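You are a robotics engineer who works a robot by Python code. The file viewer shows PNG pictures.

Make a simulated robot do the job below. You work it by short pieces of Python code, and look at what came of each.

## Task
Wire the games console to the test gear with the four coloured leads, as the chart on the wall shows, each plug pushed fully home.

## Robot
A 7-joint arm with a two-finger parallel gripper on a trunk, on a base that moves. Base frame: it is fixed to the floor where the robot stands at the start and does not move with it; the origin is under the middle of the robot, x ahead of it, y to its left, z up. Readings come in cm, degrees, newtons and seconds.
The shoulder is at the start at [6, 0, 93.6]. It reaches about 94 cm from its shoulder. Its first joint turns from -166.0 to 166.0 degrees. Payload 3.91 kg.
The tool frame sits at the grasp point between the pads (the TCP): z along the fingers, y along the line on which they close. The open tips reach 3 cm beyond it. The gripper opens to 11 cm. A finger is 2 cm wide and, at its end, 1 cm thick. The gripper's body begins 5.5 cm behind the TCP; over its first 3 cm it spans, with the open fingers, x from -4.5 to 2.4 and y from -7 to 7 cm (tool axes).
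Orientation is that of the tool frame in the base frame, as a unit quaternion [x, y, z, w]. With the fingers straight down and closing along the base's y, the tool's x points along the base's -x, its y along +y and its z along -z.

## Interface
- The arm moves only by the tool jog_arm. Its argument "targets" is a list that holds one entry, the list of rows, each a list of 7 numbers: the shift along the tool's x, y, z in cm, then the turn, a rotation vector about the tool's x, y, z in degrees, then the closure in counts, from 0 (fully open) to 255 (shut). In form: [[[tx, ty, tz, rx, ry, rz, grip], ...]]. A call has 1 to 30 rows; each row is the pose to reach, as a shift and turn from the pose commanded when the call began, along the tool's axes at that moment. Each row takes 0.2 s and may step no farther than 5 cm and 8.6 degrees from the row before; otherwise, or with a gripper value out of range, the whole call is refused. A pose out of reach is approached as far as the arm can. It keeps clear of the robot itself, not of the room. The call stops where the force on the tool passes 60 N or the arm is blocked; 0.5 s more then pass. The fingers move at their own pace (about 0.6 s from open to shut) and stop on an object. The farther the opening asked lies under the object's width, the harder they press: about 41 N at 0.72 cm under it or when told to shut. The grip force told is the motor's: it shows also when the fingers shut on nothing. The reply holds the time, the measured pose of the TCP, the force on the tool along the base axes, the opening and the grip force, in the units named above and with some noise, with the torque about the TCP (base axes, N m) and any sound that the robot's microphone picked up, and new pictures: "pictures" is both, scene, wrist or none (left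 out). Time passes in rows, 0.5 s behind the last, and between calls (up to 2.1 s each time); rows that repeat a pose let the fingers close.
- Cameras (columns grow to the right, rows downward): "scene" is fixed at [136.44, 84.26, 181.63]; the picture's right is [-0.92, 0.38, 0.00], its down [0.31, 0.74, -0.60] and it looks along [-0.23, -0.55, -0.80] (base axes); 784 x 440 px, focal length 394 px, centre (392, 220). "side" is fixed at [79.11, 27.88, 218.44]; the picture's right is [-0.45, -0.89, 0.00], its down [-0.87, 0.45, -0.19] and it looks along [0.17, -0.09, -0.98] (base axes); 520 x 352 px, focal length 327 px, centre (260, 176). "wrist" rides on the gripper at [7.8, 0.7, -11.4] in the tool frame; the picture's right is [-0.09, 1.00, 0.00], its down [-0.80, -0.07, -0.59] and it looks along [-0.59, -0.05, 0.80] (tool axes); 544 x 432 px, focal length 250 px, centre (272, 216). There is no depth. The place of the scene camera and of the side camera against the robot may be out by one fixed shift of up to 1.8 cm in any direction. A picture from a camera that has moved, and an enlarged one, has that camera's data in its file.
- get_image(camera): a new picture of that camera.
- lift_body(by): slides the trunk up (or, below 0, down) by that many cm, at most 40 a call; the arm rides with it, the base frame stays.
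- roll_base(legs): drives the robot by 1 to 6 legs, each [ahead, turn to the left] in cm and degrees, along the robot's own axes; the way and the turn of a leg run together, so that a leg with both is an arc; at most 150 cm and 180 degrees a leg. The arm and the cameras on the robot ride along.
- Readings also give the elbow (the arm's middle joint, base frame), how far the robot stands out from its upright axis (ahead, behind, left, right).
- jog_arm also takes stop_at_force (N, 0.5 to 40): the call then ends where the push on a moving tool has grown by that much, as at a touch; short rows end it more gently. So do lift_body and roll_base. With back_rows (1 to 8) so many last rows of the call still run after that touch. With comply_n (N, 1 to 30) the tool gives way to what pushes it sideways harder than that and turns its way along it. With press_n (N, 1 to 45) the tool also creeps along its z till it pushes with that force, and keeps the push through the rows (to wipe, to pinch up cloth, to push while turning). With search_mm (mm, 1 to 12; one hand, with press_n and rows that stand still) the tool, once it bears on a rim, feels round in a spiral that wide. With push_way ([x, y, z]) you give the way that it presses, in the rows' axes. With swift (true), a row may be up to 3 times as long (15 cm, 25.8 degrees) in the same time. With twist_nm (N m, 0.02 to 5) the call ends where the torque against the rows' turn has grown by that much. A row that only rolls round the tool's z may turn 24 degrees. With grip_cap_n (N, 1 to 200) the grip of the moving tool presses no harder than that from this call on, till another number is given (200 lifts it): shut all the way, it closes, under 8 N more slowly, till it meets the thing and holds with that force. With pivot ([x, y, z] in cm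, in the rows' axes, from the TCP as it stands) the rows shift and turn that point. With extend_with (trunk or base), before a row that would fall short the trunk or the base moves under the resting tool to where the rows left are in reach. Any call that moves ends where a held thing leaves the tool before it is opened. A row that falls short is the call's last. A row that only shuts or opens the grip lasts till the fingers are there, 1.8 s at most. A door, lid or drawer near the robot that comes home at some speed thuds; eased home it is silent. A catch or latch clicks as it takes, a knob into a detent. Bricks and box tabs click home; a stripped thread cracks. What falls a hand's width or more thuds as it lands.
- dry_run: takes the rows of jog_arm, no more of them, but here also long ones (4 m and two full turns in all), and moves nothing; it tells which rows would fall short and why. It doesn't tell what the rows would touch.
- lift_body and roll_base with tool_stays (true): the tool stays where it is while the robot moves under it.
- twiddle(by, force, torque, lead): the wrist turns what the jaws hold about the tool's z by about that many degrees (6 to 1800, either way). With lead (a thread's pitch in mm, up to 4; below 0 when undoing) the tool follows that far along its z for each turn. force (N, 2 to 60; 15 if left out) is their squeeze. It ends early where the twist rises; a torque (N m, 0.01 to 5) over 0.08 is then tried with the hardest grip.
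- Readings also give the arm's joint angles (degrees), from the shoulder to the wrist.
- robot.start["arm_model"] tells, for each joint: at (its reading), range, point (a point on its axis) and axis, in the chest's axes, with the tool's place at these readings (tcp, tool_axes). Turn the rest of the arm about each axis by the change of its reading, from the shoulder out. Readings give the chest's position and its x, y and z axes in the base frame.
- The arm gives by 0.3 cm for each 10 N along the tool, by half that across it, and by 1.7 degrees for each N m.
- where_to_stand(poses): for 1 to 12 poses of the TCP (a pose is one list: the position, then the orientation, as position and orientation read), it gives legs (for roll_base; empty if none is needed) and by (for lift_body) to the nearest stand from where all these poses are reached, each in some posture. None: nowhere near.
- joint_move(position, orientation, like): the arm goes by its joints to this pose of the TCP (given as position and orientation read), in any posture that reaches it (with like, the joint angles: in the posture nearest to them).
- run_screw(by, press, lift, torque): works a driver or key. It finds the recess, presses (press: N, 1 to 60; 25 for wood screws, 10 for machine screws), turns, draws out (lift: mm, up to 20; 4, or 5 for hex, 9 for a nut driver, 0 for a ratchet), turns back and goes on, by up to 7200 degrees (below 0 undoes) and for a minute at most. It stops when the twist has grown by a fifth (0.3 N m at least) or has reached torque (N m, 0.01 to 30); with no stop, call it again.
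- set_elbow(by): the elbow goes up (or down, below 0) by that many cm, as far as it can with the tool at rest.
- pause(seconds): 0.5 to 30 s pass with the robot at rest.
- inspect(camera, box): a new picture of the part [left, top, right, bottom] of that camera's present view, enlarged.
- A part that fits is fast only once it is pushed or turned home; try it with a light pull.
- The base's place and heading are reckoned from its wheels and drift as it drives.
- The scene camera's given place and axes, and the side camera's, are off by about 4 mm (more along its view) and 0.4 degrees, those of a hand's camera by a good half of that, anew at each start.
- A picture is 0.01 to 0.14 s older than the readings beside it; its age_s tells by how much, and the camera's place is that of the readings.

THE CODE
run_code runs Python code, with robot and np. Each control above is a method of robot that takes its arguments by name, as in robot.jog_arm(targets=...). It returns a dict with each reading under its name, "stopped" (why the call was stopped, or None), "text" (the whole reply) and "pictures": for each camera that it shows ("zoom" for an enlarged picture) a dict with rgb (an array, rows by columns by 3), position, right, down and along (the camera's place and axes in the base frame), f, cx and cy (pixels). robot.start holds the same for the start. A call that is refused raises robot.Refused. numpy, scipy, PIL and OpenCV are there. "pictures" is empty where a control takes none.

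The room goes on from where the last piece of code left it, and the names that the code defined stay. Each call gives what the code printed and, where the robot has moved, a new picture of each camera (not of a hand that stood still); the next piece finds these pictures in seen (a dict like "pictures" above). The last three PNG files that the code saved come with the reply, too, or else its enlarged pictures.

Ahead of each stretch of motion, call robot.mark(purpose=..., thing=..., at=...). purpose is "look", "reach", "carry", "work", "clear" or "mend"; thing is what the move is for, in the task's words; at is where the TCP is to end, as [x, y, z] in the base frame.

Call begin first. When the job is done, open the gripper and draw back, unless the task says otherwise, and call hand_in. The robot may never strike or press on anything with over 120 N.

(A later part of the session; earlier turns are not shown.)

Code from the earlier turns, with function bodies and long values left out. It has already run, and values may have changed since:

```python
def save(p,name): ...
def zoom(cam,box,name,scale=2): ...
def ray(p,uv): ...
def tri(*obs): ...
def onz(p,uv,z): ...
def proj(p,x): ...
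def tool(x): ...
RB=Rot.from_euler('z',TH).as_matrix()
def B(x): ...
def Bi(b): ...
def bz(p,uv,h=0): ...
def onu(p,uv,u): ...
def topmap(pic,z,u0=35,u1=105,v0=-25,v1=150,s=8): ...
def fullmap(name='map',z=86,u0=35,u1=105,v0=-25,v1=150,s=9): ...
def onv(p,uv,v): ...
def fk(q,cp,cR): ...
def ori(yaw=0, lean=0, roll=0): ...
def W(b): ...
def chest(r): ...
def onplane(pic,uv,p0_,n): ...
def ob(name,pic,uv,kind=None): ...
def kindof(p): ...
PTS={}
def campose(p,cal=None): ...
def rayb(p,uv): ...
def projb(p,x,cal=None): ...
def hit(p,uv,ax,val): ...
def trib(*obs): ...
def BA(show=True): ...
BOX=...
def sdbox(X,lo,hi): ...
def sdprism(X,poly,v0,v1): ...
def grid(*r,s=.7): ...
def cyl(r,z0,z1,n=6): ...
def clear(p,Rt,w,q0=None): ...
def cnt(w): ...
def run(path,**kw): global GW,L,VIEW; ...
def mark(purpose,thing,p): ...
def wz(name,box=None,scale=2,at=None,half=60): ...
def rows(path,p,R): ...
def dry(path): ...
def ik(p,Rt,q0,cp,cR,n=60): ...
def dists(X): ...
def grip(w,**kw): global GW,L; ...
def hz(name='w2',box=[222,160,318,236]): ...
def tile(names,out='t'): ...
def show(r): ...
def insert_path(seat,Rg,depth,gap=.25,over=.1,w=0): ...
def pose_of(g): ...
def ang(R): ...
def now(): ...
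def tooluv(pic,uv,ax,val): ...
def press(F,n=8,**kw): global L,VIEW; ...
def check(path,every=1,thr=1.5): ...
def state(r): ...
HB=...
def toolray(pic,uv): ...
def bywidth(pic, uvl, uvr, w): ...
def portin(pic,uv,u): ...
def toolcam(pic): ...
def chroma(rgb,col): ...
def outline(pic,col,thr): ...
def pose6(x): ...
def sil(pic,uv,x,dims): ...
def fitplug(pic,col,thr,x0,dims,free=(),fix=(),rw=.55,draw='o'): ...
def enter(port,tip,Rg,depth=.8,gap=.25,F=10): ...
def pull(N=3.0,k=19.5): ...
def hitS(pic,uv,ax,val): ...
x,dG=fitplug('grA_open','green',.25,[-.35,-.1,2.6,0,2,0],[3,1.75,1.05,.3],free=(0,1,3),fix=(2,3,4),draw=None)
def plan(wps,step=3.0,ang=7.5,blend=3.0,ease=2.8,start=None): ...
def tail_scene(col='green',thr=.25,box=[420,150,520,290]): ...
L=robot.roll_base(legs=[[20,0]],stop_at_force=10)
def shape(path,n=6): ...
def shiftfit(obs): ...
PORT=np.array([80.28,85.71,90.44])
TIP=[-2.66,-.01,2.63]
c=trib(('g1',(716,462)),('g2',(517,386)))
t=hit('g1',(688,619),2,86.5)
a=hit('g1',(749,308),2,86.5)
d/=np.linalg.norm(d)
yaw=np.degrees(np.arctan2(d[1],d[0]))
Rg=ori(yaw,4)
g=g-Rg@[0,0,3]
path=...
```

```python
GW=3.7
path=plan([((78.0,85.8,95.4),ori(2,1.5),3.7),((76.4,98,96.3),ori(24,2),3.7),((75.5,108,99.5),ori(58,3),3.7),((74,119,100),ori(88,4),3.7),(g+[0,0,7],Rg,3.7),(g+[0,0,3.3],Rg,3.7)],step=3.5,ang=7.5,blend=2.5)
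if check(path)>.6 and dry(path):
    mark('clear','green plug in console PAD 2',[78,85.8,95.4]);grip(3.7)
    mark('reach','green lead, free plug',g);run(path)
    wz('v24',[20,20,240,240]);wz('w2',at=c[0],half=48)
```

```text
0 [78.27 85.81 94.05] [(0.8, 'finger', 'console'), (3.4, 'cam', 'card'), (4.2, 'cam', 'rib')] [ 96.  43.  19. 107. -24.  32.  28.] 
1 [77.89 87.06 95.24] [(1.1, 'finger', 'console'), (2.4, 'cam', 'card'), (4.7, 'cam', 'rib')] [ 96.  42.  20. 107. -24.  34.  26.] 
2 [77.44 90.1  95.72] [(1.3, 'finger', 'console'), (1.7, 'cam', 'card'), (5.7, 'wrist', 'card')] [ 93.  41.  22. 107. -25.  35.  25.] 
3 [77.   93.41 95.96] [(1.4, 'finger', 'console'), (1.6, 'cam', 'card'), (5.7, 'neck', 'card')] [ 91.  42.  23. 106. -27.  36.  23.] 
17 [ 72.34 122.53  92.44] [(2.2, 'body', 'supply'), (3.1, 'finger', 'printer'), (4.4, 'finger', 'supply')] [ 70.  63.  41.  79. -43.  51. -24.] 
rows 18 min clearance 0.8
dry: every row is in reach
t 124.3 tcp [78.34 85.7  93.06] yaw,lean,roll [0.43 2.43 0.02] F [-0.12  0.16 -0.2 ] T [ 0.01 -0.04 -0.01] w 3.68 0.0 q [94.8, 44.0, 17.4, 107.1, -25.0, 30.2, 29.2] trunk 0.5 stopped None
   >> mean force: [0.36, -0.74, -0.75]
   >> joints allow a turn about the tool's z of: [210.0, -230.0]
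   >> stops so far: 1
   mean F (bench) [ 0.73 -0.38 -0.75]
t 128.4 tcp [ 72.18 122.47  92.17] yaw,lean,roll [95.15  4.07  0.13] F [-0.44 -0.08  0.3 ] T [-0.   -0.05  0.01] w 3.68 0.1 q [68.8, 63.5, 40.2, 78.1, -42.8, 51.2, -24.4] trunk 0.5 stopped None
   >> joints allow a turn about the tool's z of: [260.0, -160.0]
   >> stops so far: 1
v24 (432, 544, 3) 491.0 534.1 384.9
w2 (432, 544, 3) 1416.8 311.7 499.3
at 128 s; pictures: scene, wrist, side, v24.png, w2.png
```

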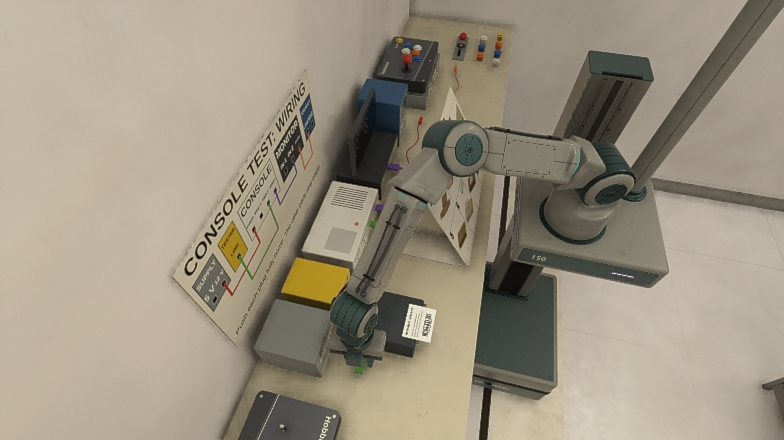

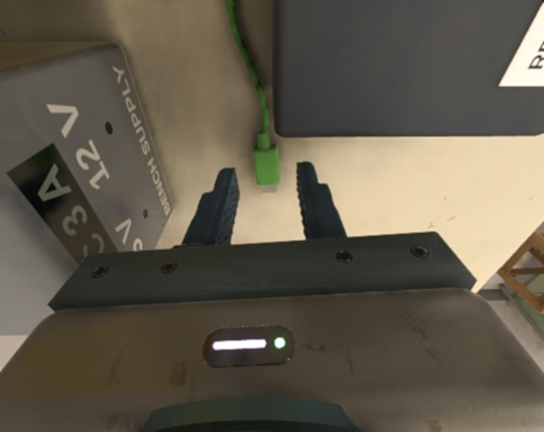

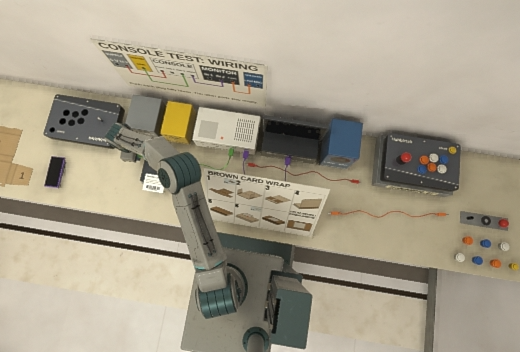

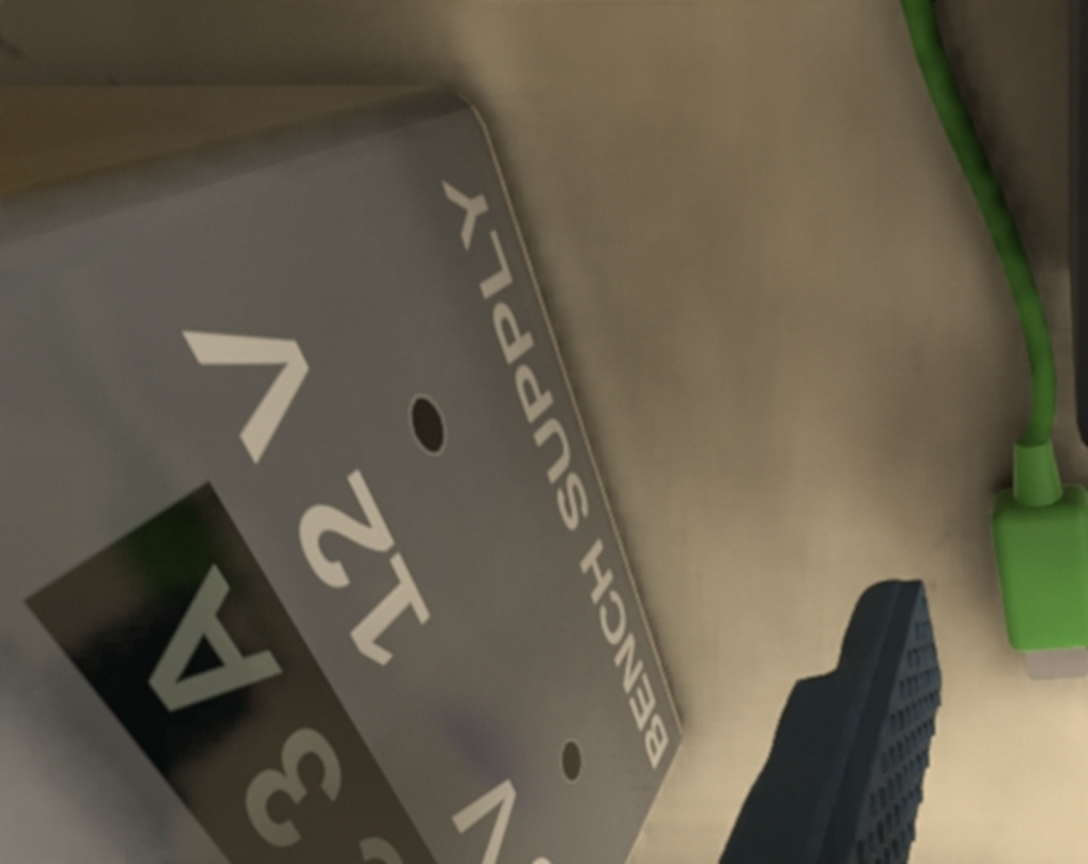

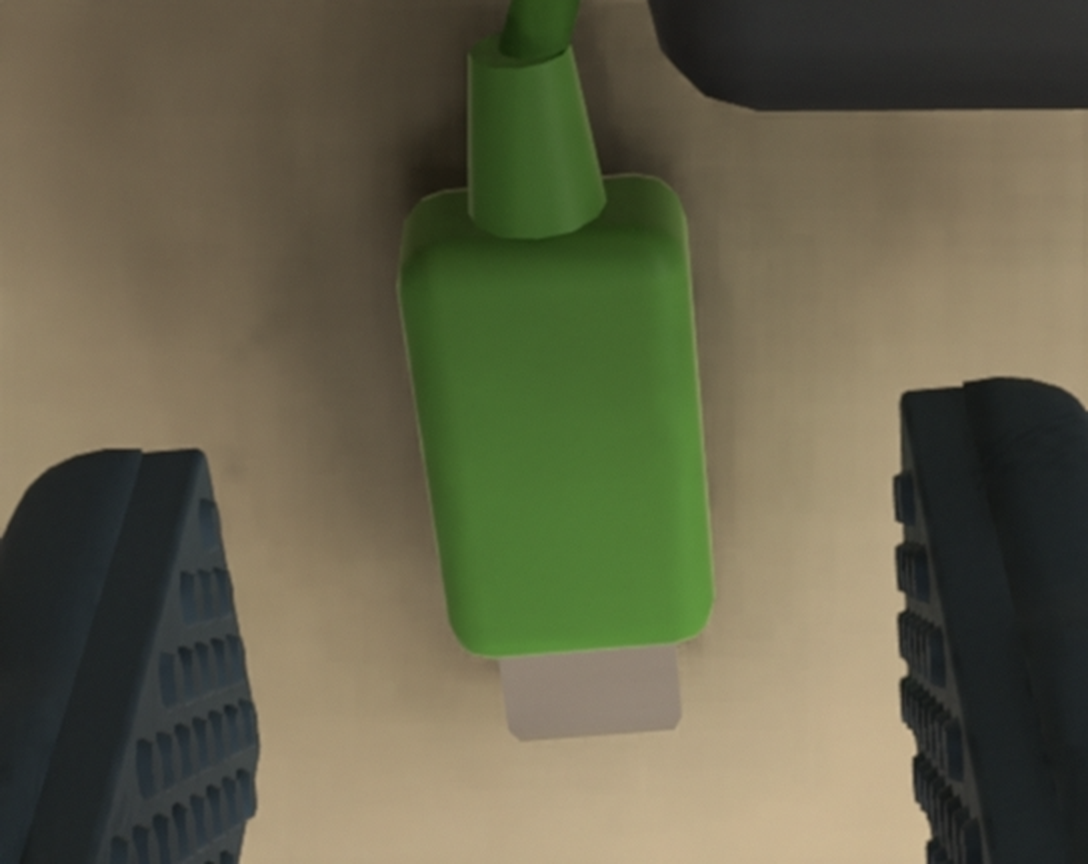

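```python
print('elbow',RB.T@np.array(L['elbow']))
ob('12V','v24',(428,425));ob('5V','v24',(571,760))
x,_=fitplug('w2','green',.25,[0,0,5.7,0,4,0],dG,draw=None)
a=hitS('w2',(544,268),2,86.8);t=hitS('w2',(597,735),2,86.6)
d=(t-a);d[2]=0;d/=np.linalg.norm(d);yaw=np.degrees(np.arctan2(d[1],d[0]));print(a,t,yaw)
Rg=ori(yaw,4);g=t-2.7*d;g[2]=86.18;g=g-Rg@[0,0,3];print(g)
path=plan([(g,Rg,3.7)],step=1.0,blend=1);check(path)
run(path,stop_at_force=6)
wz('grB_open',HB)
if not L['stopped']: grip(0)
wz('grB_grip',HB)
x,_=fitplug('grB_open','green',.25,[-.35,0,2.6,0,4,0],dG,draw=None)
```

```text
elbow [ 60.86  93.2  130.44]
w2 centre [-0.31 -0.12  5.79] rot xyz [-0.38  4.45  0.07] dims [3.04 1.77 1.05 0.27] n 199 rms 0.009
[ 72.32 121.89  86.8 ] [ 72.01 125.52  86.6 ] 94.80735293006498
[ 72.26 122.62  89.17]
4 [ 72.26 122.62  89.17] [(1.7, 'body', 'printer'), (2.0, 'body', 'supply'), (2.9, 'finger', 'printer')] [ 68.  66.  39.  77. -44.  49. -24.] 
rows 5 min clearance 1.7
t 130.1 tcp [ 72.31 122.71  89.27] yaw,lean,roll [95.1   4.04  0.13] F [ 0.32  0.24 -0.1 ] T [0.01 0.02 0.02] w 3.68 0.1 q [67.7, 66.4, 38.6, 76.7, -43.5, 49.3, -24.4] trunk 0.5 stopped None
   >> joints allow a turn about the tool's z of: [250.0, -160.0]
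   >> stops so far: 1
grB_open (432, 544, 3) 1333.5 266.7 298.7
t 130.7 tcp [ 72.32 122.72  89.3 ] yaw,lean,roll [95.1   4.03  0.1 ] F [ 1.1  -0.31  0.2 ] T [ 0.   -0.02  0.03] w 1.67 40.8 q [67.7, 66.3, 38.6, 76.7, -43.6, 49.3, -24.3] trunk 0.5 stopped None
   >> mean force: [0.11, -0.06, 0.14]
   >> joints allow a turn about the tool's z of: [250.0, -160.0]
   >> stops so far: 1
   mean F (bench) [0.12 0.02 0.14]
grB_grip (432, 544, 3) 1333.5 266.7 298.7
grB_open centre [-0.29  0.09  2.87] rot xyz [0.14 4.36 0.05] dims [3.04 1.77 1.05 0.27] n 209 rms 0.009
at 131 s; pictures: scene, wrist, side, grB_open.png, grB_grip.png
```

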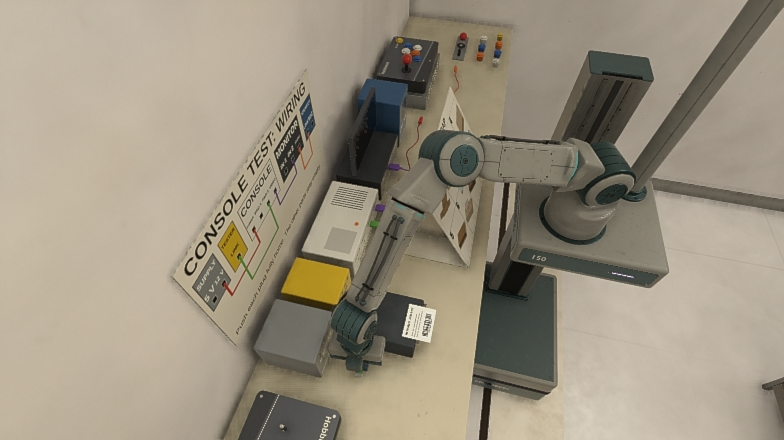

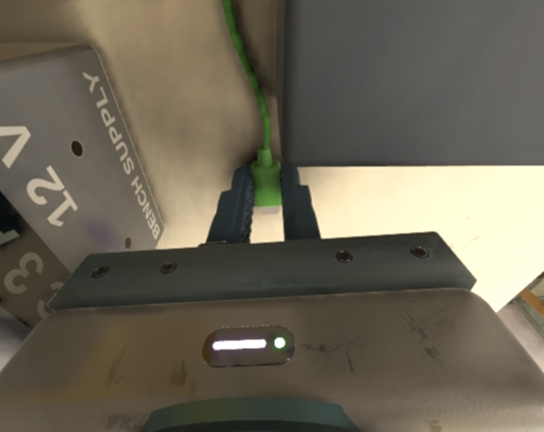

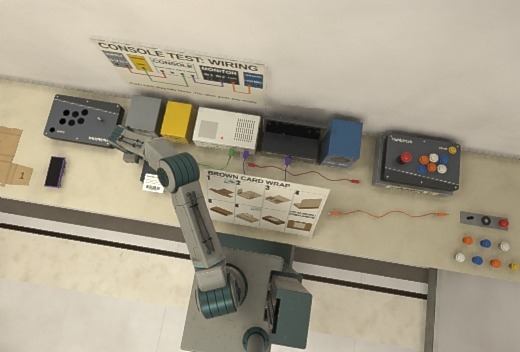

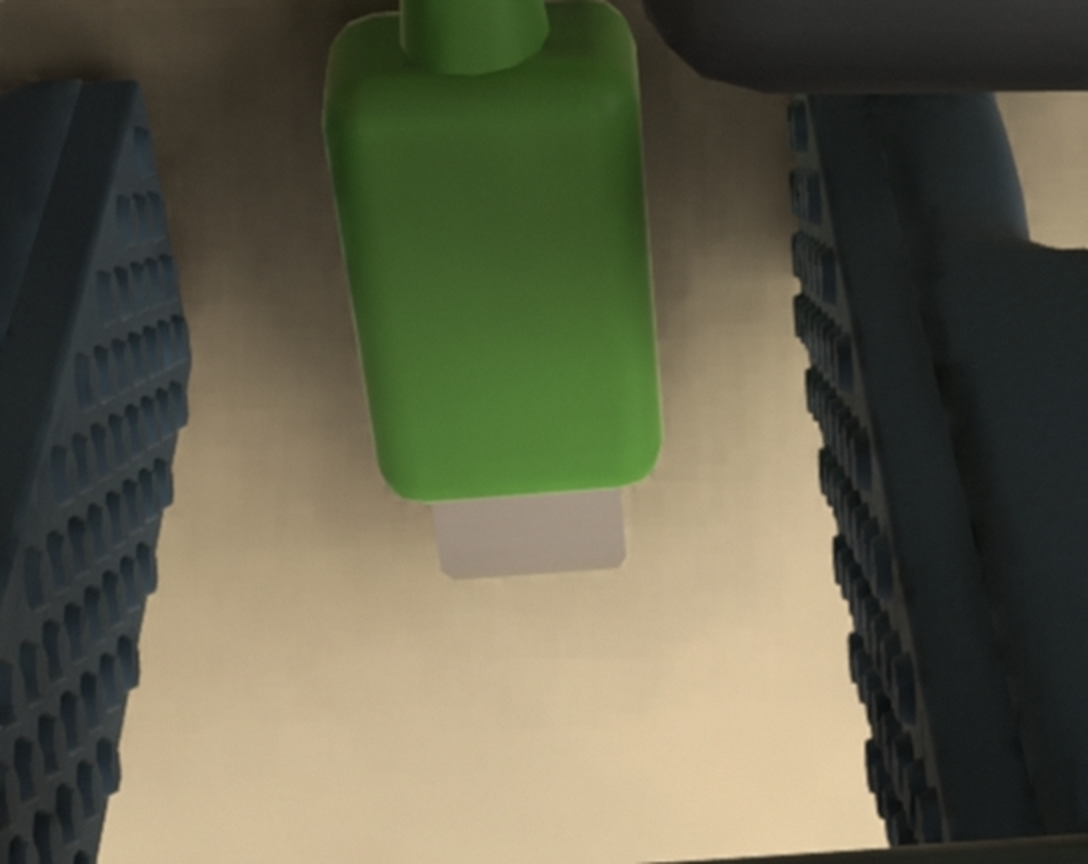

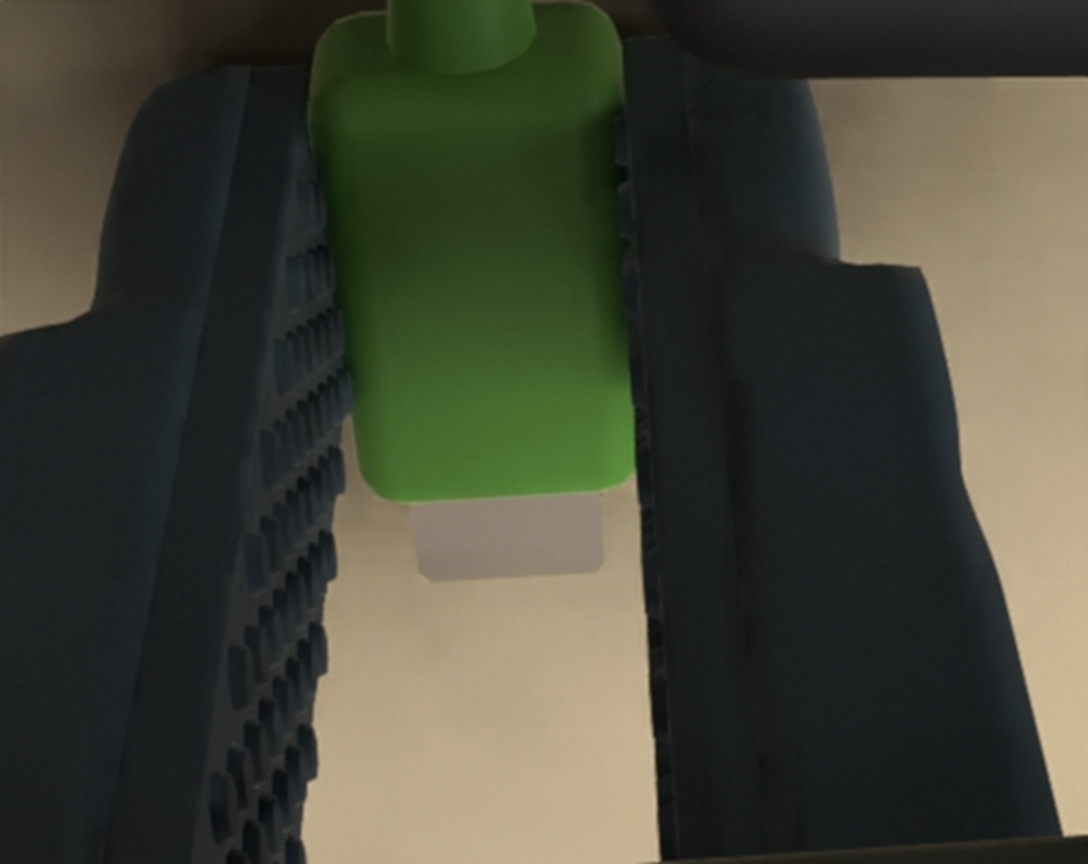

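```python
path=plan([((75.3,122,92.3),ori(93,4)),((76.0,113,93.6),ori(80,4)),((76.1,108.6,93.5),ori(45,4)),((76.6,108.6,93.3),ori(.6,4.4))],step=2.2,ang=6.5,blend=2)
if check(path,thr=1)>.6 and dry(path):
    mark('carry','green plug to tester LINK',[76.6,108.6,93.3]);run(path)
    wz('v26b',[20,130,544,330]);wz('v26',HB);zoom('scene',[310,200,470,360],'g1')
```

```text
1 [ 73.88 122.34  90.88] [(0.4, 'body', 'supply'), (2.9, 'finger', 'printer'), (3.0, 'body', 'printer')] [ 69.  65.  40.  75. -42.  52. -26.] 
2 [ 75.   121.52  92.03] [(0.6, 'body', 'supply'), (2.3, 'finger', 'printer'), (2.8, 'finger', 'supply')] [ 70.  65.  40.  74. -42.  53. -26.] 
20 [ 76.6 108.6  93.3] [(2.3, 'finger', 'tester'), (2.6, 'body', 'tester'), (2.6, 'motor', 'tester')] [ 68.  49.  16.  93. -23.  37.  50.] 
rows 21 min clearance 0.4
at 131 s; pictures: none, as the robot has not moved
```

```python
path=plan([((73.4,122.5,92.6),ori(94,4)),((76.0,121,94),ori(90,4)),((76.1,113,93.9),ori(78,4)),((76.2,108.6,93.5),ori(45,4)),((76.6,108.6,93.3),ori(.6,4.4))],step=2.2,ang=6.5,blend=2)
if check(path,thr=1.5)>.8 and dry(path):
    mark('carry','green plug to tester LINK',[76.6,108.6,93.3]);run(path)
    wz('v26b',[20,130,544,330]);wz('v26',HB);zoom('scene',[310,200,470,360],'g1')
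```

```text
1 [ 73.08 122.54  91.42] [(1.2, 'body', 'supply'), (3.1, 'finger', 'printer'), (3.5, 'body', 'printer')] [ 69.  64.  40.  76. -42.  51. -25.] 
20 [ 76.6 108.6  93.3] [(2.3, 'finger', 'tester'), (2.6, 'body', 'tester'), (2.6, 'motor', 'tester')] [ 68.  49.  16.  93. -23.  37.  50.] 
rows 21 min clearance 1.2
dry: every row is in reach
t 135.5 tcp [ 76.73 108.56  93.37] yaw,lean,roll [ 0.7   4.4  -0.37] F [-0.22  0.46 -0.9 ] T [-0.04 -0.    0.01] w 1.66 40.7 q [67.6, 49.3, 15.5, 93.1, -23.9, 37.6, 50.8] trunk 0.5 stopped None
   >> joints allow a turn about the tool's z of: [180.0, -250.0]
   >> stops so far: 1
v26b (432, 544, 3) 259.6 261.6 207.8
v26 (432, 544, 3) 1333.5 266.7 298.7
g1 (440, 784, 3) 1084.2 397.5 55.0
at 136 s; pictures: scene, wrist, side, v26b.png, v26.png, g1.png
```

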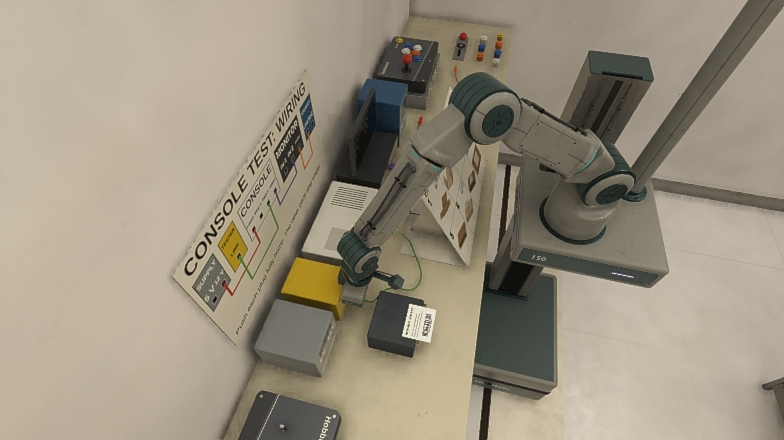

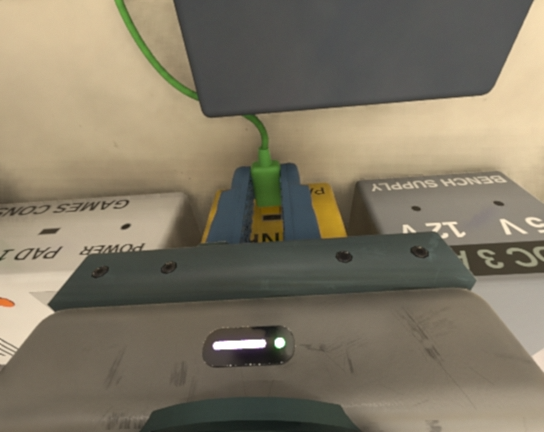

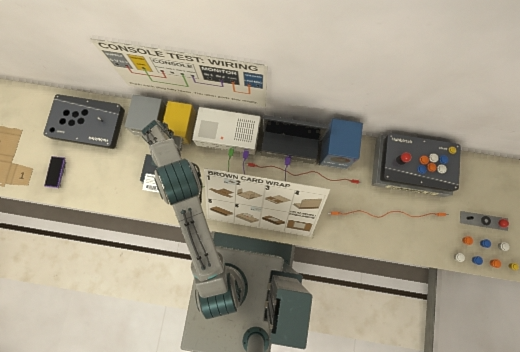

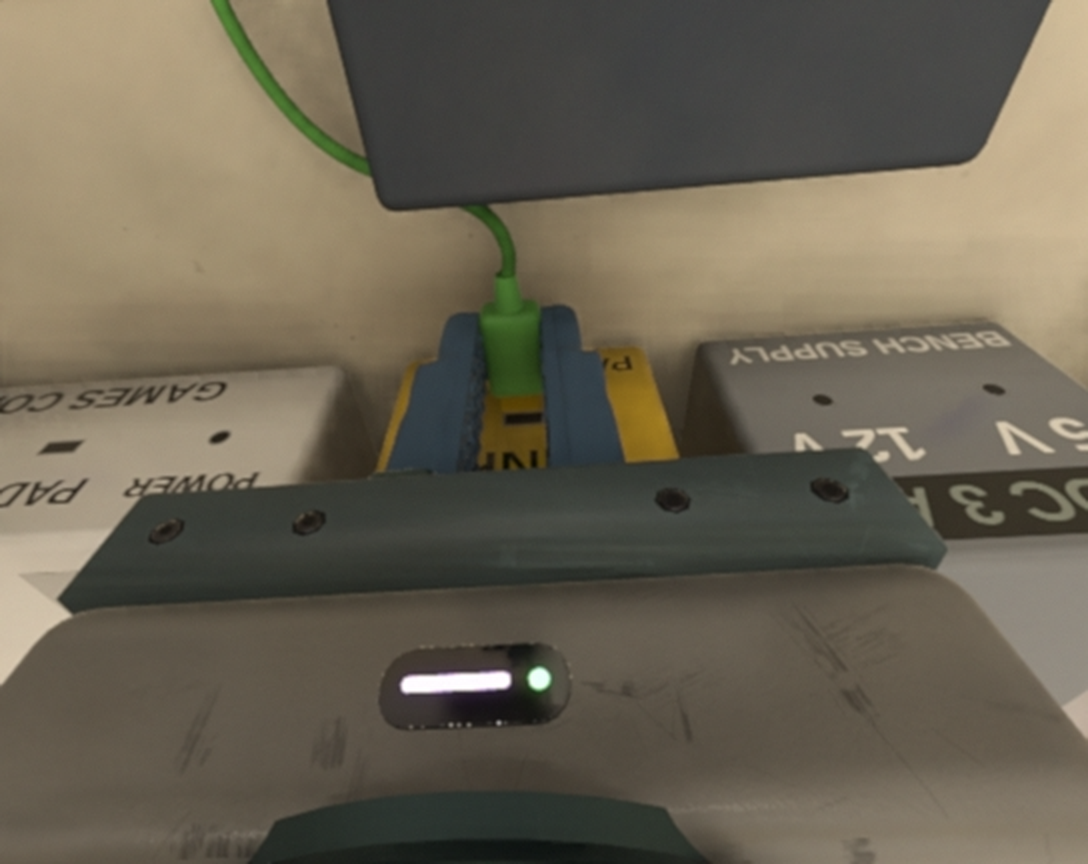

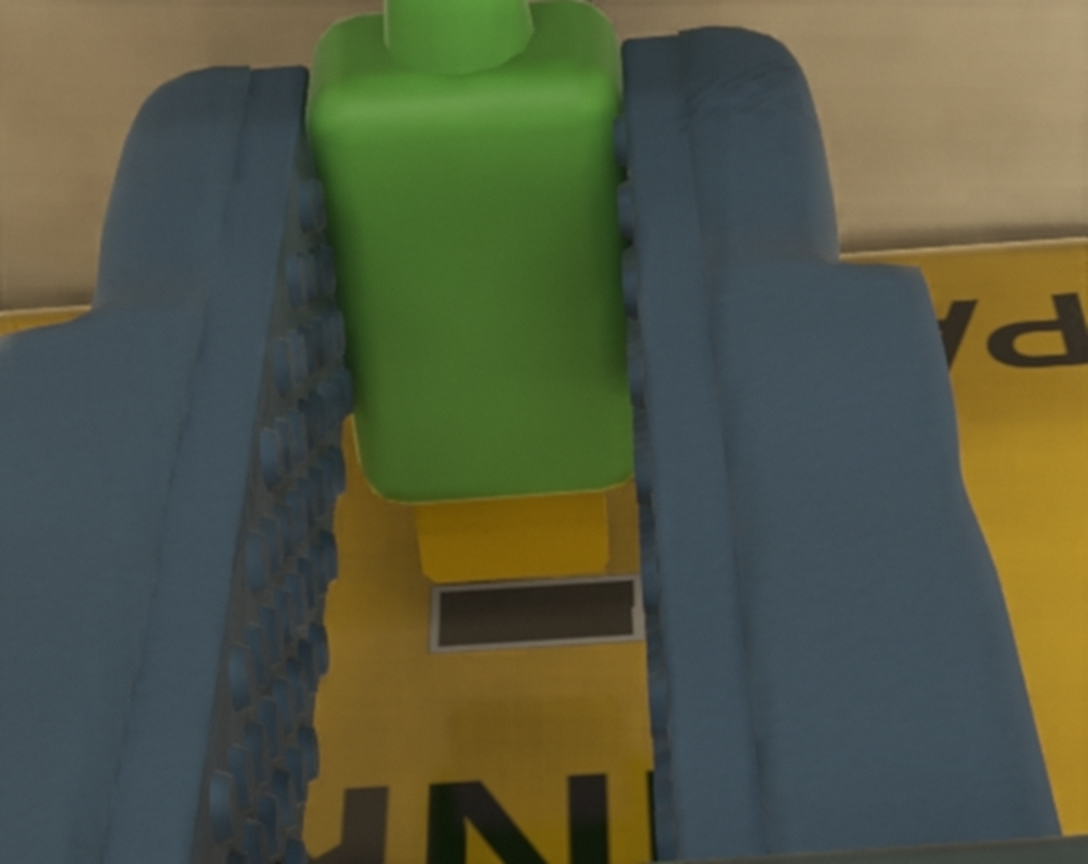

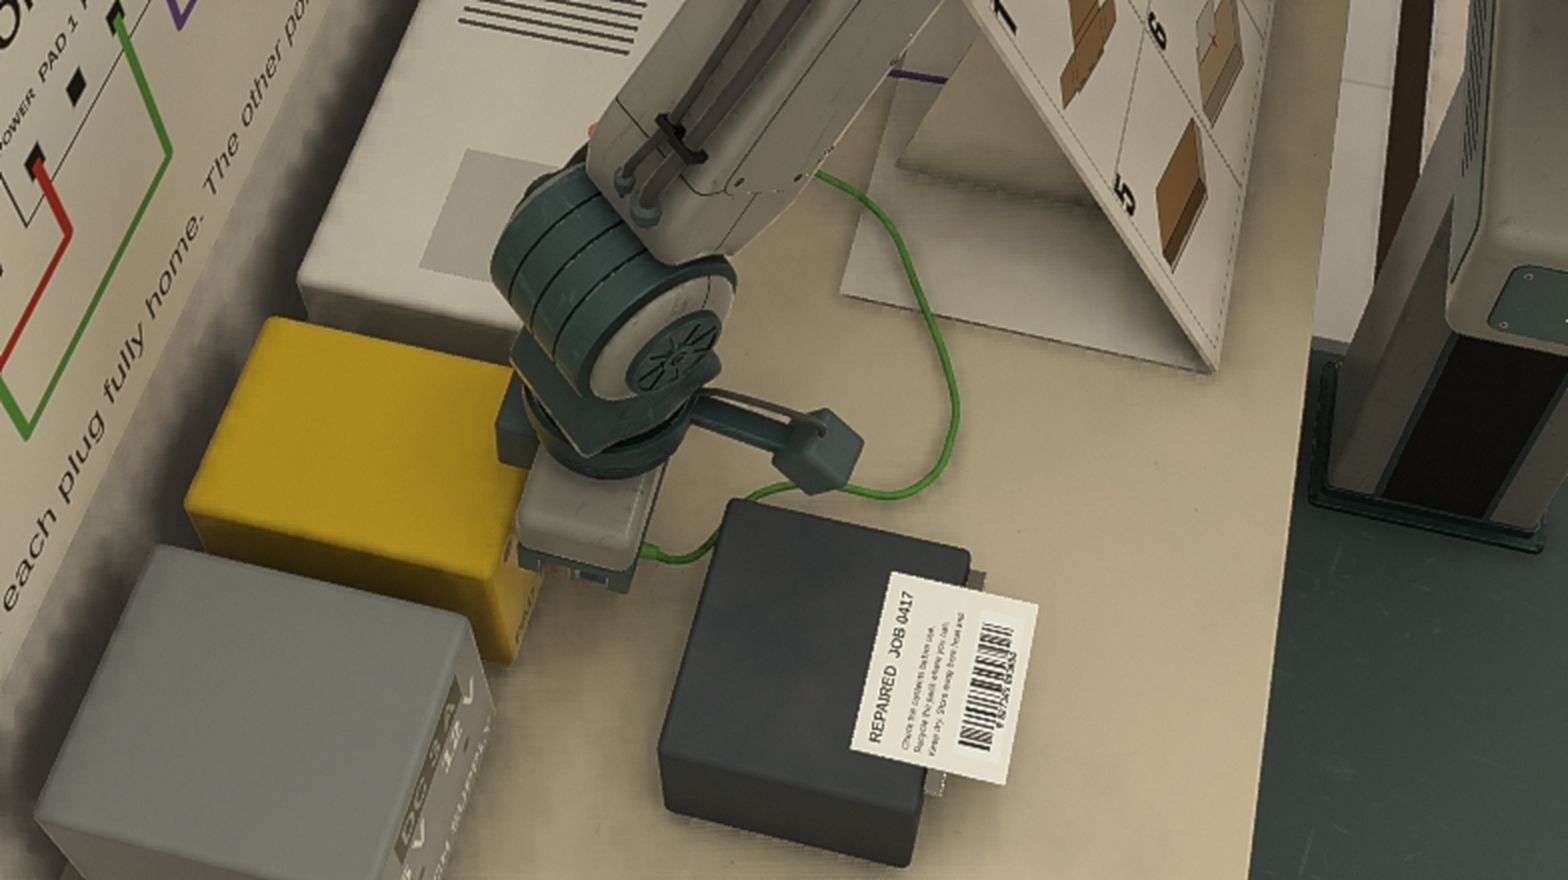

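```python
p,R=state(L)
bw=bywidth('v26',(430.5,620),(643,606),1.45);print('port by width',bw,p+R@bw)
port=hitS('v26',(536.5,613),2,90.45);print(port,R.T@(port-p))
for z in (2.8,2.9,3.0): t=tooluv('v26',(518,577.5),2,z);print(t,p+R@t)
print('tip top by width',bywidth('grB_grip',(416,550),(603,536),1.2))
for n,uv in [('POWER',(220,437)),('12V',(822,400)),('5V',(994,389))]: print(n,hitS('v26b',uv,2,90.45),PTS[n])
```

```text
port by width [-3.18  0.05  3.17] [ 80.14 108.63  90.46]
[ 80.15 108.63  90.45] [-3.19  0.04  3.18]
[-2.61 -0.03  2.8 ] [ 79.54 108.55  90.78]
[-2.68 -0.03  2.9 ] [ 79.62 108.54  90.69]
[-2.75 -0.04  3.  ] [ 79.7  108.54  90.59]
tip top by width [-2.15 -0.04  2.56]
POWER [80.19 97.64 90.45] [80.26 97.7  90.36]
12V [ 80.09 118.76  90.45] [ 80.16 118.86  90.37]
5V [ 80.04 124.33  90.45] [ 80.1  124.47  90.44]
at 136 s; pictures: none, as the robot has not moved
```

```python
PORT=np.array([80.15,108.63,90.47]);TIP=[-2.62,-.03,2.93]
mark('work','green plug into tester LINK',[78.2,108.65,93.2])
enter(PORT,TIP,ori(.5,4.4))
wz('w2',HB)
```

```text
11 [ 78.11 108.64  93.19] [(0.8, 'finger', 'tester'), (2.0, 'body', 'tester'), (2.4, 'motor', 'tester')] [ 69.  51.  16.  90. -23.  39.  49.] 
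rows 12 min clearance 0.8
t 138.2 tcp [ 77.74 108.64  93.23] yaw,lean,roll [0.37 4.11 0.05] F [-6.5  -0.44 -1.2 ] T [-0.01  0.19 -0.02] w 1.66 40.9 q [68.4, 50.7, 15.9, 90.7, -23.2, 38.5, 49.5] trunk 0.5 stopped None
   >> joints allow a turn about the tool's z of: [180.0, -250.0]
   >> stops so far: 1
tip - port [ 0.42 -0.    0.02]
w2 (432, 544, 3) 1333.5 266.7 298.7
at 138 s; pictures: scene, wrist, side, w2.png
```

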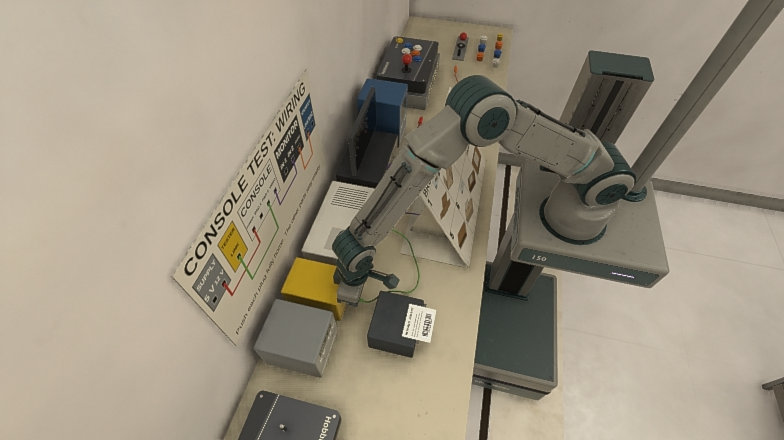

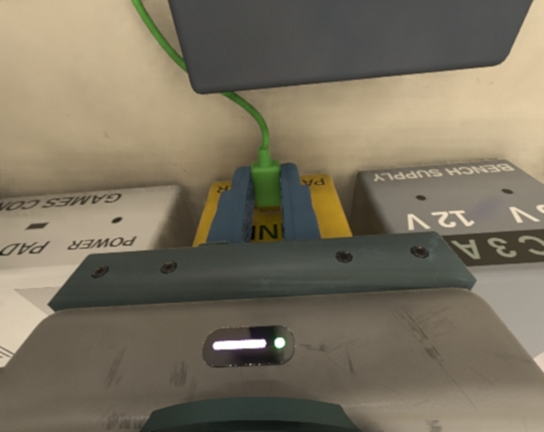

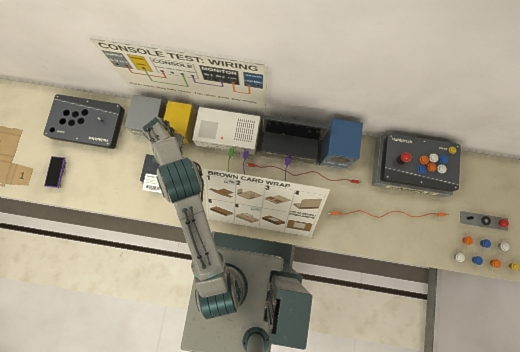

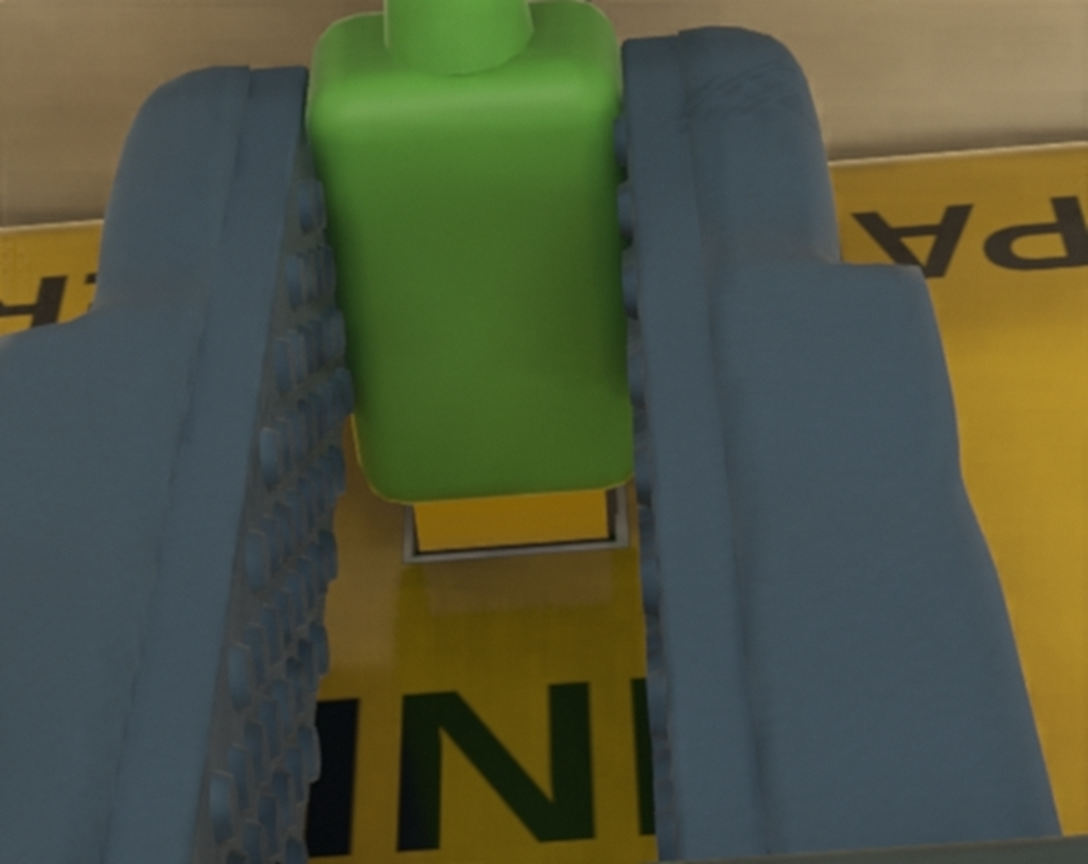

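```python
press(20,9)
if 'snap' in L['text']: pull(3,21)
wz('w2',HB,1);zoom('side',[215,125,375,205],'g2')
for n,p_,a,b in [('reA','c2',(701,514),(808,529)),('reB','c3',(997,609),(887,594))]: print(n,hit(p_,a,2,86.65),hit(p_,b,2,87.1))
```

```text
t 140.2 tcp [ 78.27 108.66  93.16] yaw,lean,roll [ 0.31  3.4  -0.03] F [-19.61  -1.02   0.5 ] T [-0.08  0.43  0.  ] w 1.66 41.0 q [68.9, 51.7, 16.3, 88.5, -22.5, 40.4, 48.2] trunk 0.5 stopped None
   >> mean force: [-12.33, 7.09, 0.04]
   >> joints allow a turn about the tool's z of: [180.0, -250.0]
   >> heard: snap
   >> stops so far: 1
   mean F (bench) [-14.13  -1.59   0.04]
t 141.7 tcp [ 78.27 108.61  93.12] yaw,lean,roll [0.29 4.55 0.32] F [ 1.98  2.2  -1.3 ] T [0.04 0.03 0.1 ] w 1.66 40.9 q [68.3, 50.8, 15.6, 90.2, -23.0, 38.3, 49.1] trunk 0.5 stopped None
   >> joints allow a turn about the tool's z of: [180.0, -250.0]
   >> stops so far: 1
w2 (432, 544, 3) 1333.5 266.7 298.7
g2 (352, 520, 3) 1062.6 146.2 211.8
reA [75.9  79.38 86.65] [75.89 75.51 87.1 ]
reB [76.28 31.65 86.65] [76.06 35.64 87.1 ]
at 142 s; pictures: scene, wrist, side, w2.png, g2.png
```

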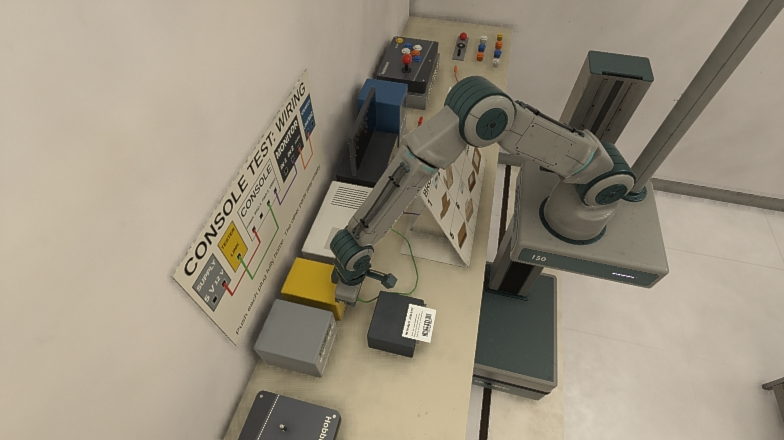

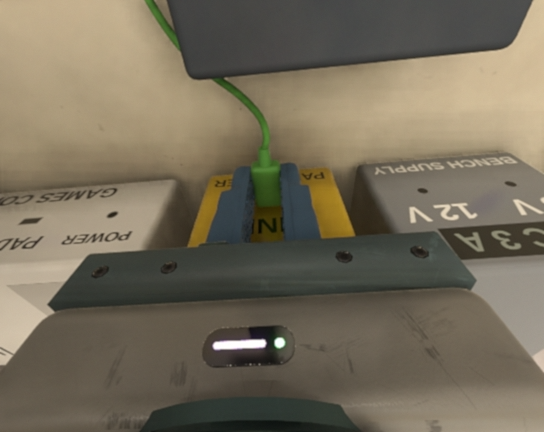

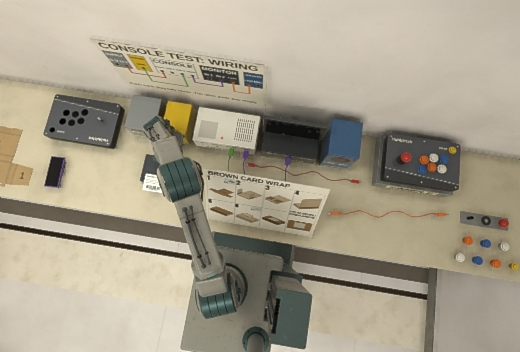

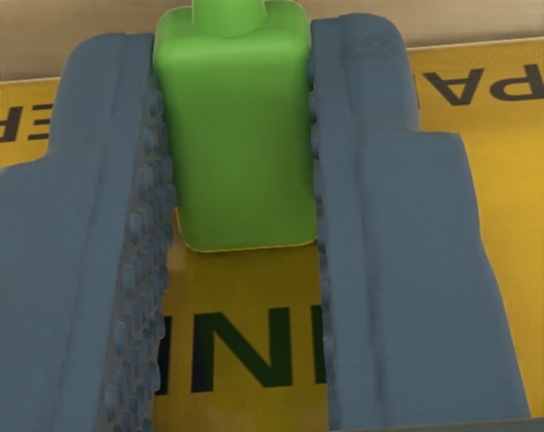

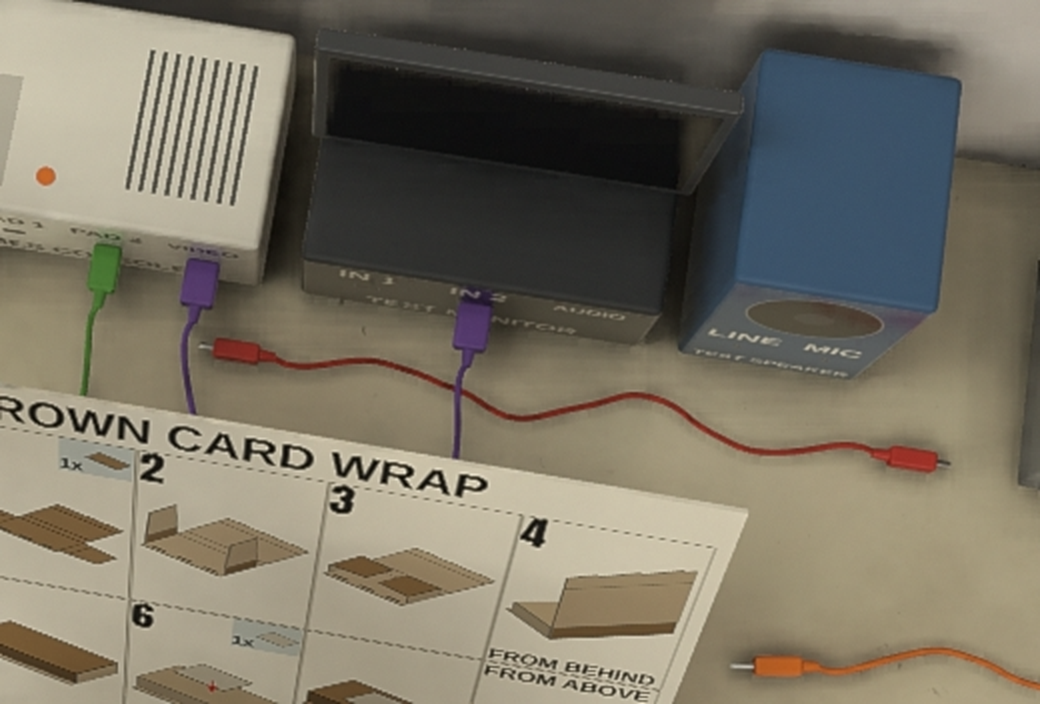

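```python
BOX.update({'pVIDEO':(77.5,80.6,78.55,80.7,91.2),'cVIDEO':(71,77.5,78.4,80,90.9),'pIN2':(77.5,80.6,61.6,63.75,91.2),'cIN2':(70,77.5,61.6,63.2,90.9),'pPAD2':(77.5,80.6,84.7,86.5,91.2),'cPAD2':(70,77.5,85.2,86.4,90.9),'pLINK':(77.3,80.4,107.6,109.4,91.2),'cLINK':(72,77.3,105.5,108.9,90.9)})
GW=3.0
Rg=ori(90,0,-6);g=np.array([75.88,76.45,86.35])-Rg@[0,0,3];print(g)
path=plan([((77.7,108.6,95.8),ori(2,4),3.0),((76.5,101,98),ori(45,2),3.0),((76.2,86,99),ori(85,0,-2),3.0),((75.8,76.5,98),ori(90,0,-4),3.0),(g+[0,0,6],Rg,3.0)],step=3.2,ang=7.5,blend=2.5)
check(path);dry(path)
q=None
for a in path: c_,q,e=clear(a[0],a[1],3,q)
for roll in (-4,-5,-6,-7):
    R_=ori(90,0,roll);print(roll,clear(np.array([75.88,76.45,86.35])-R_@[0,0,3],R_,3,q)[0][:5])
print(clear(g,Rg,3,[95,45,0,112,0,25,-90])[:2][0][:5])
```

```text
[75.57 76.45 89.33]
0 [ 78.04 108.6   94.21] [(0.4, 'finger', 'cLINK'), (0.6, 'finger', 'pLINK'), (0.8, 'finger', 'tester')] [ 69.  49.  16.  91. -23.  39.  48.] 
1 [ 77.72 108.18  95.53] [(1.1, 'finger', 'tester'), (1.4, 'finger', 'pLINK'), (1.7, 'finger', 'cLINK')] [ 71.  48.  18.  92. -23.  40.  45.] 
2 [ 77.46 107.06  96.25] [(1.1, 'finger', 'tester'), (2.2, 'finger', 'pLINK'), (2.4, 'finger', 'cLINK')] [ 73.  46.  20.  94. -24.  41.  38.] 
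3 [ 77.25 105.76  96.62] [(1.0, 'finger', 'tester'), (2.6, 'finger', 'pLINK'), (2.7, 'finger', 'console')] [ 76.  46.  22.  96. -26.  41.  31.] 
4 [ 77.05 104.47  97.  ] [(1.3, 'finger', 'tester'), (1.9, 'finger', 'console'), (3.0, 'finger', 'pLINK')] [ 79.  45.  25.  97. -27.  41.  24.] 
5 [ 76.84 103.18  97.37] [(1.2, 'finger', 'console'), (1.8, 'finger', 'tester'), (3.2, 'finger', 'printer')] [ 82.  44.  27.  99. -28.  41.  16.] 
6 [ 76.64 101.87  97.74] [(1.1, 'finger', 'console'), (2.7, 'finger', 'tester'), (4.0, 'finger', 'printer')] [ 85.  44.  29. 100. -29.  42.   9.] 
7 [ 76.5  100.01  98.04] [(1.2, 'finger', 'console'), (3.1, 'cam', 'card'), (4.1, 'finger', 'tester')] [ 89.  43.  31. 102. -31.  42.   1.] 
8 [76.43 97.39 98.24] [(1.2, 'finger', 'console'), (2.1, 'cam', 'card'), (6.1, 'finger', 'tester')] [ 93.  42.  33. 104. -33.  42.  -7.] 
9 [76.37 94.65 98.42] [(1.3, 'finger', 'console'), (2.8, 'cam', 'card'), (5.7, 'neck', 'card')] [ 98.  42.  35. 106. -34.  41. -15.] 
10 [76.32 91.91 98.61] [(1.4, 'finger', 'console'), (3.6, 'cam', 'card'), (4.2, 'body', 'card')] [102.  41.  37. 108. -36.  41. -24.] 
17 [75.57 76.45 95.33] [(1.7, 'finger', 'cVIDEO'), (1.7, 'finger', 'console'), (1.9, 'finger', 'pVIDEO')] [122.  41.  36. 117. -48.  31. -51.] 
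rows 18 min clearance 0.4
dry: every row is in reach
-4 [(0.4, 'body', 'console'), (0.7, 'body', 'monitor'), (1.0, 'finger', 'cVIDEO'), (1.2, 'finger', 'pVIDEO'), (1.2, 'forearm', 'card')]
-5 [(0.5, 'body', 'console'), (0.8, 'body', 'monitor'), (0.9, 'forearm', 'card'), (1.0, 'finger', 'cVIDEO'), (1.2, 'finger', 'pVIDEO')]
-6 [(0.5, 'body', 'console'), (0.6, 'forearm', 'card'), (0.9, 'body', 'monitor'), (1.0, 'finger', 'cVIDEO'), (1.2, 'finger', 'pVIDEO')]
-7 [(0.4, 'forearm', 'card'), (0.6, 'body', 'console'), (0.9, 'body', 'monitor'), (1.0, 'finger', 'cVIDEO'), (1.2, 'finger', 'pVIDEO')]
[(0.5, 'body', 'console'), (0.9, 'body', 'monitor'), (1.0, 'finger', 'cVIDEO'), (1.2, 'finger', 'pVIDEO'), (1.6, 'finger', 'console')]
at 142 s; pictures: scene, wrist, side
```

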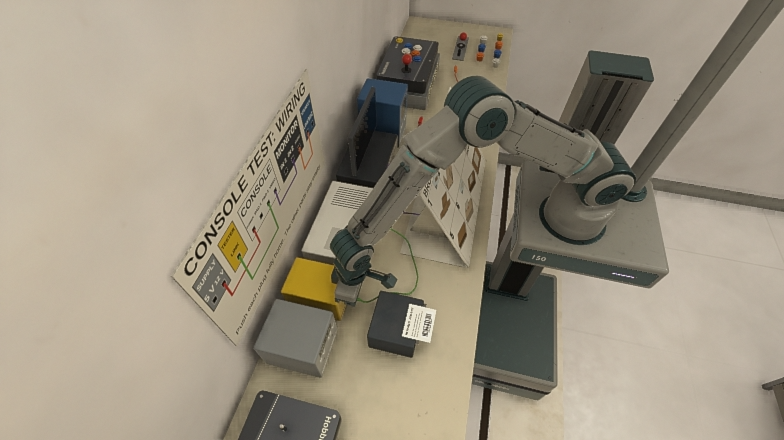

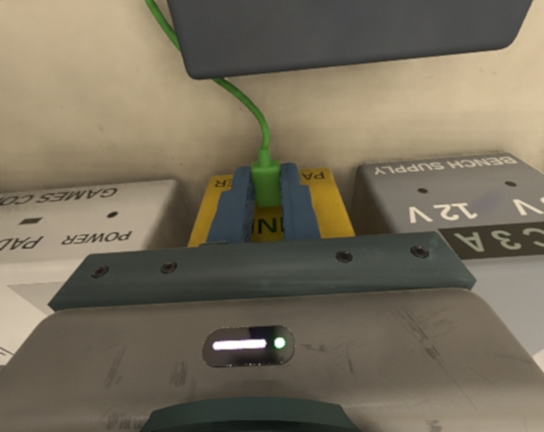

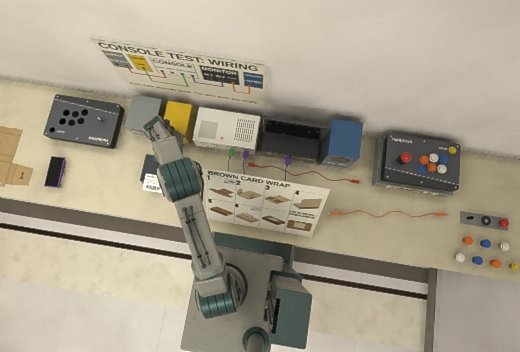

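```python
GW=3.0
Rg=ori(90,0,-5);g=np.array([75.88,76.45,86.35])-Rg@[0,0,3]
path=plan([((77.6,108.6,95.9),ori(2,4),3.0),((76.3,101,98),ori(45,2),3.0),((76.1,86,99),ori(85,0,-2),3.0),((75.7,76.5,98),ori(90,0,-4),3.0),(g+[0,0,5.5],Rg,3.0)],step=3.2,ang=7.5,blend=2.5)
if check(path,thr=.9)>.3 and dry(path):
    mark('clear','green plug in tester LINK',[77.6,108.6,95.9]);grip(3.0)
    mark('reach','red lead, left plug',g);run(path)
    wz('w2',at=[75.9,77,86.7],half=60);zoom('scene',[330,110,490,270],'g1')
    print(clear(g,Rg,3)[0][:5],RB.T@np.array(L['elbow']))
```

```text
0 [ 78.01 108.6   94.21] [(0.4, 'finger', 'cLINK'), (0.6, 'finger', 'pLINK'), (0.9, 'finger', 'tester')] [ 69.  49.  16.  91. -23.  39.  48.] 
17 [75.62 76.45 94.84] [(1.4, 'finger', 'cVIDEO'), (1.5, 'finger', 'pVIDEO'), (1.6, 'finger', 'console')] [121.  42.  36. 116. -48.  32. -52.] 
rows 18 min clearance 0.4
dry: every row is in reach
t 142.6 tcp [ 78.24 108.66  93.25] yaw,lean,roll [0.45 4.58 0.3 ] F [-0.76 -0.31  0.7 ] T [ 0.03  0.03 -0.03] w 3.07 0.0 q [68.3, 50.6, 15.5, 90.5, -23.0, 38.1, 49.1] trunk 0.5 stopped None
   >> mean force: [0.72, -0.01, -0.55]
   >> joints allow a turn about the tool's z of: [180.0, -250.0]
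   >> stops so far: 1
   mean F (bench) [ 0.59  0.42 -0.55]
t 146.7 tcp [75.24 76.45 94.74] yaw,lean,roll [89.79  0.04 -4.64] F [-0.19 -1.26  0.4 ] T [ 0.02 -0.01 -0.01] w 3.07 0.0 q [120.4, 42.3, 35.1, 116.2, -47.6, 31.2, -51.2] trunk 0.5 stopped None
   >> joints allow a turn about the tool's z of: [320.0, -140.0]
   >> stops so far: 1
w2 (432, 544, 3) 1125.1 285.5 490.5
g1 (440, 784, 3) 1084.2 342.5 302.5
[(0.5, 'body', 'console'), (0.8, 'body', 'monitor'), (0.9, 'forearm', 'card'), (1.0, 'finger', 'cVIDEO'), (1.2, 'finger', 'pVIDEO')] [ 54.24  66.1  142.28]
at 147 s; pictures: scene, wrist, side, w2.png, g1.png
```

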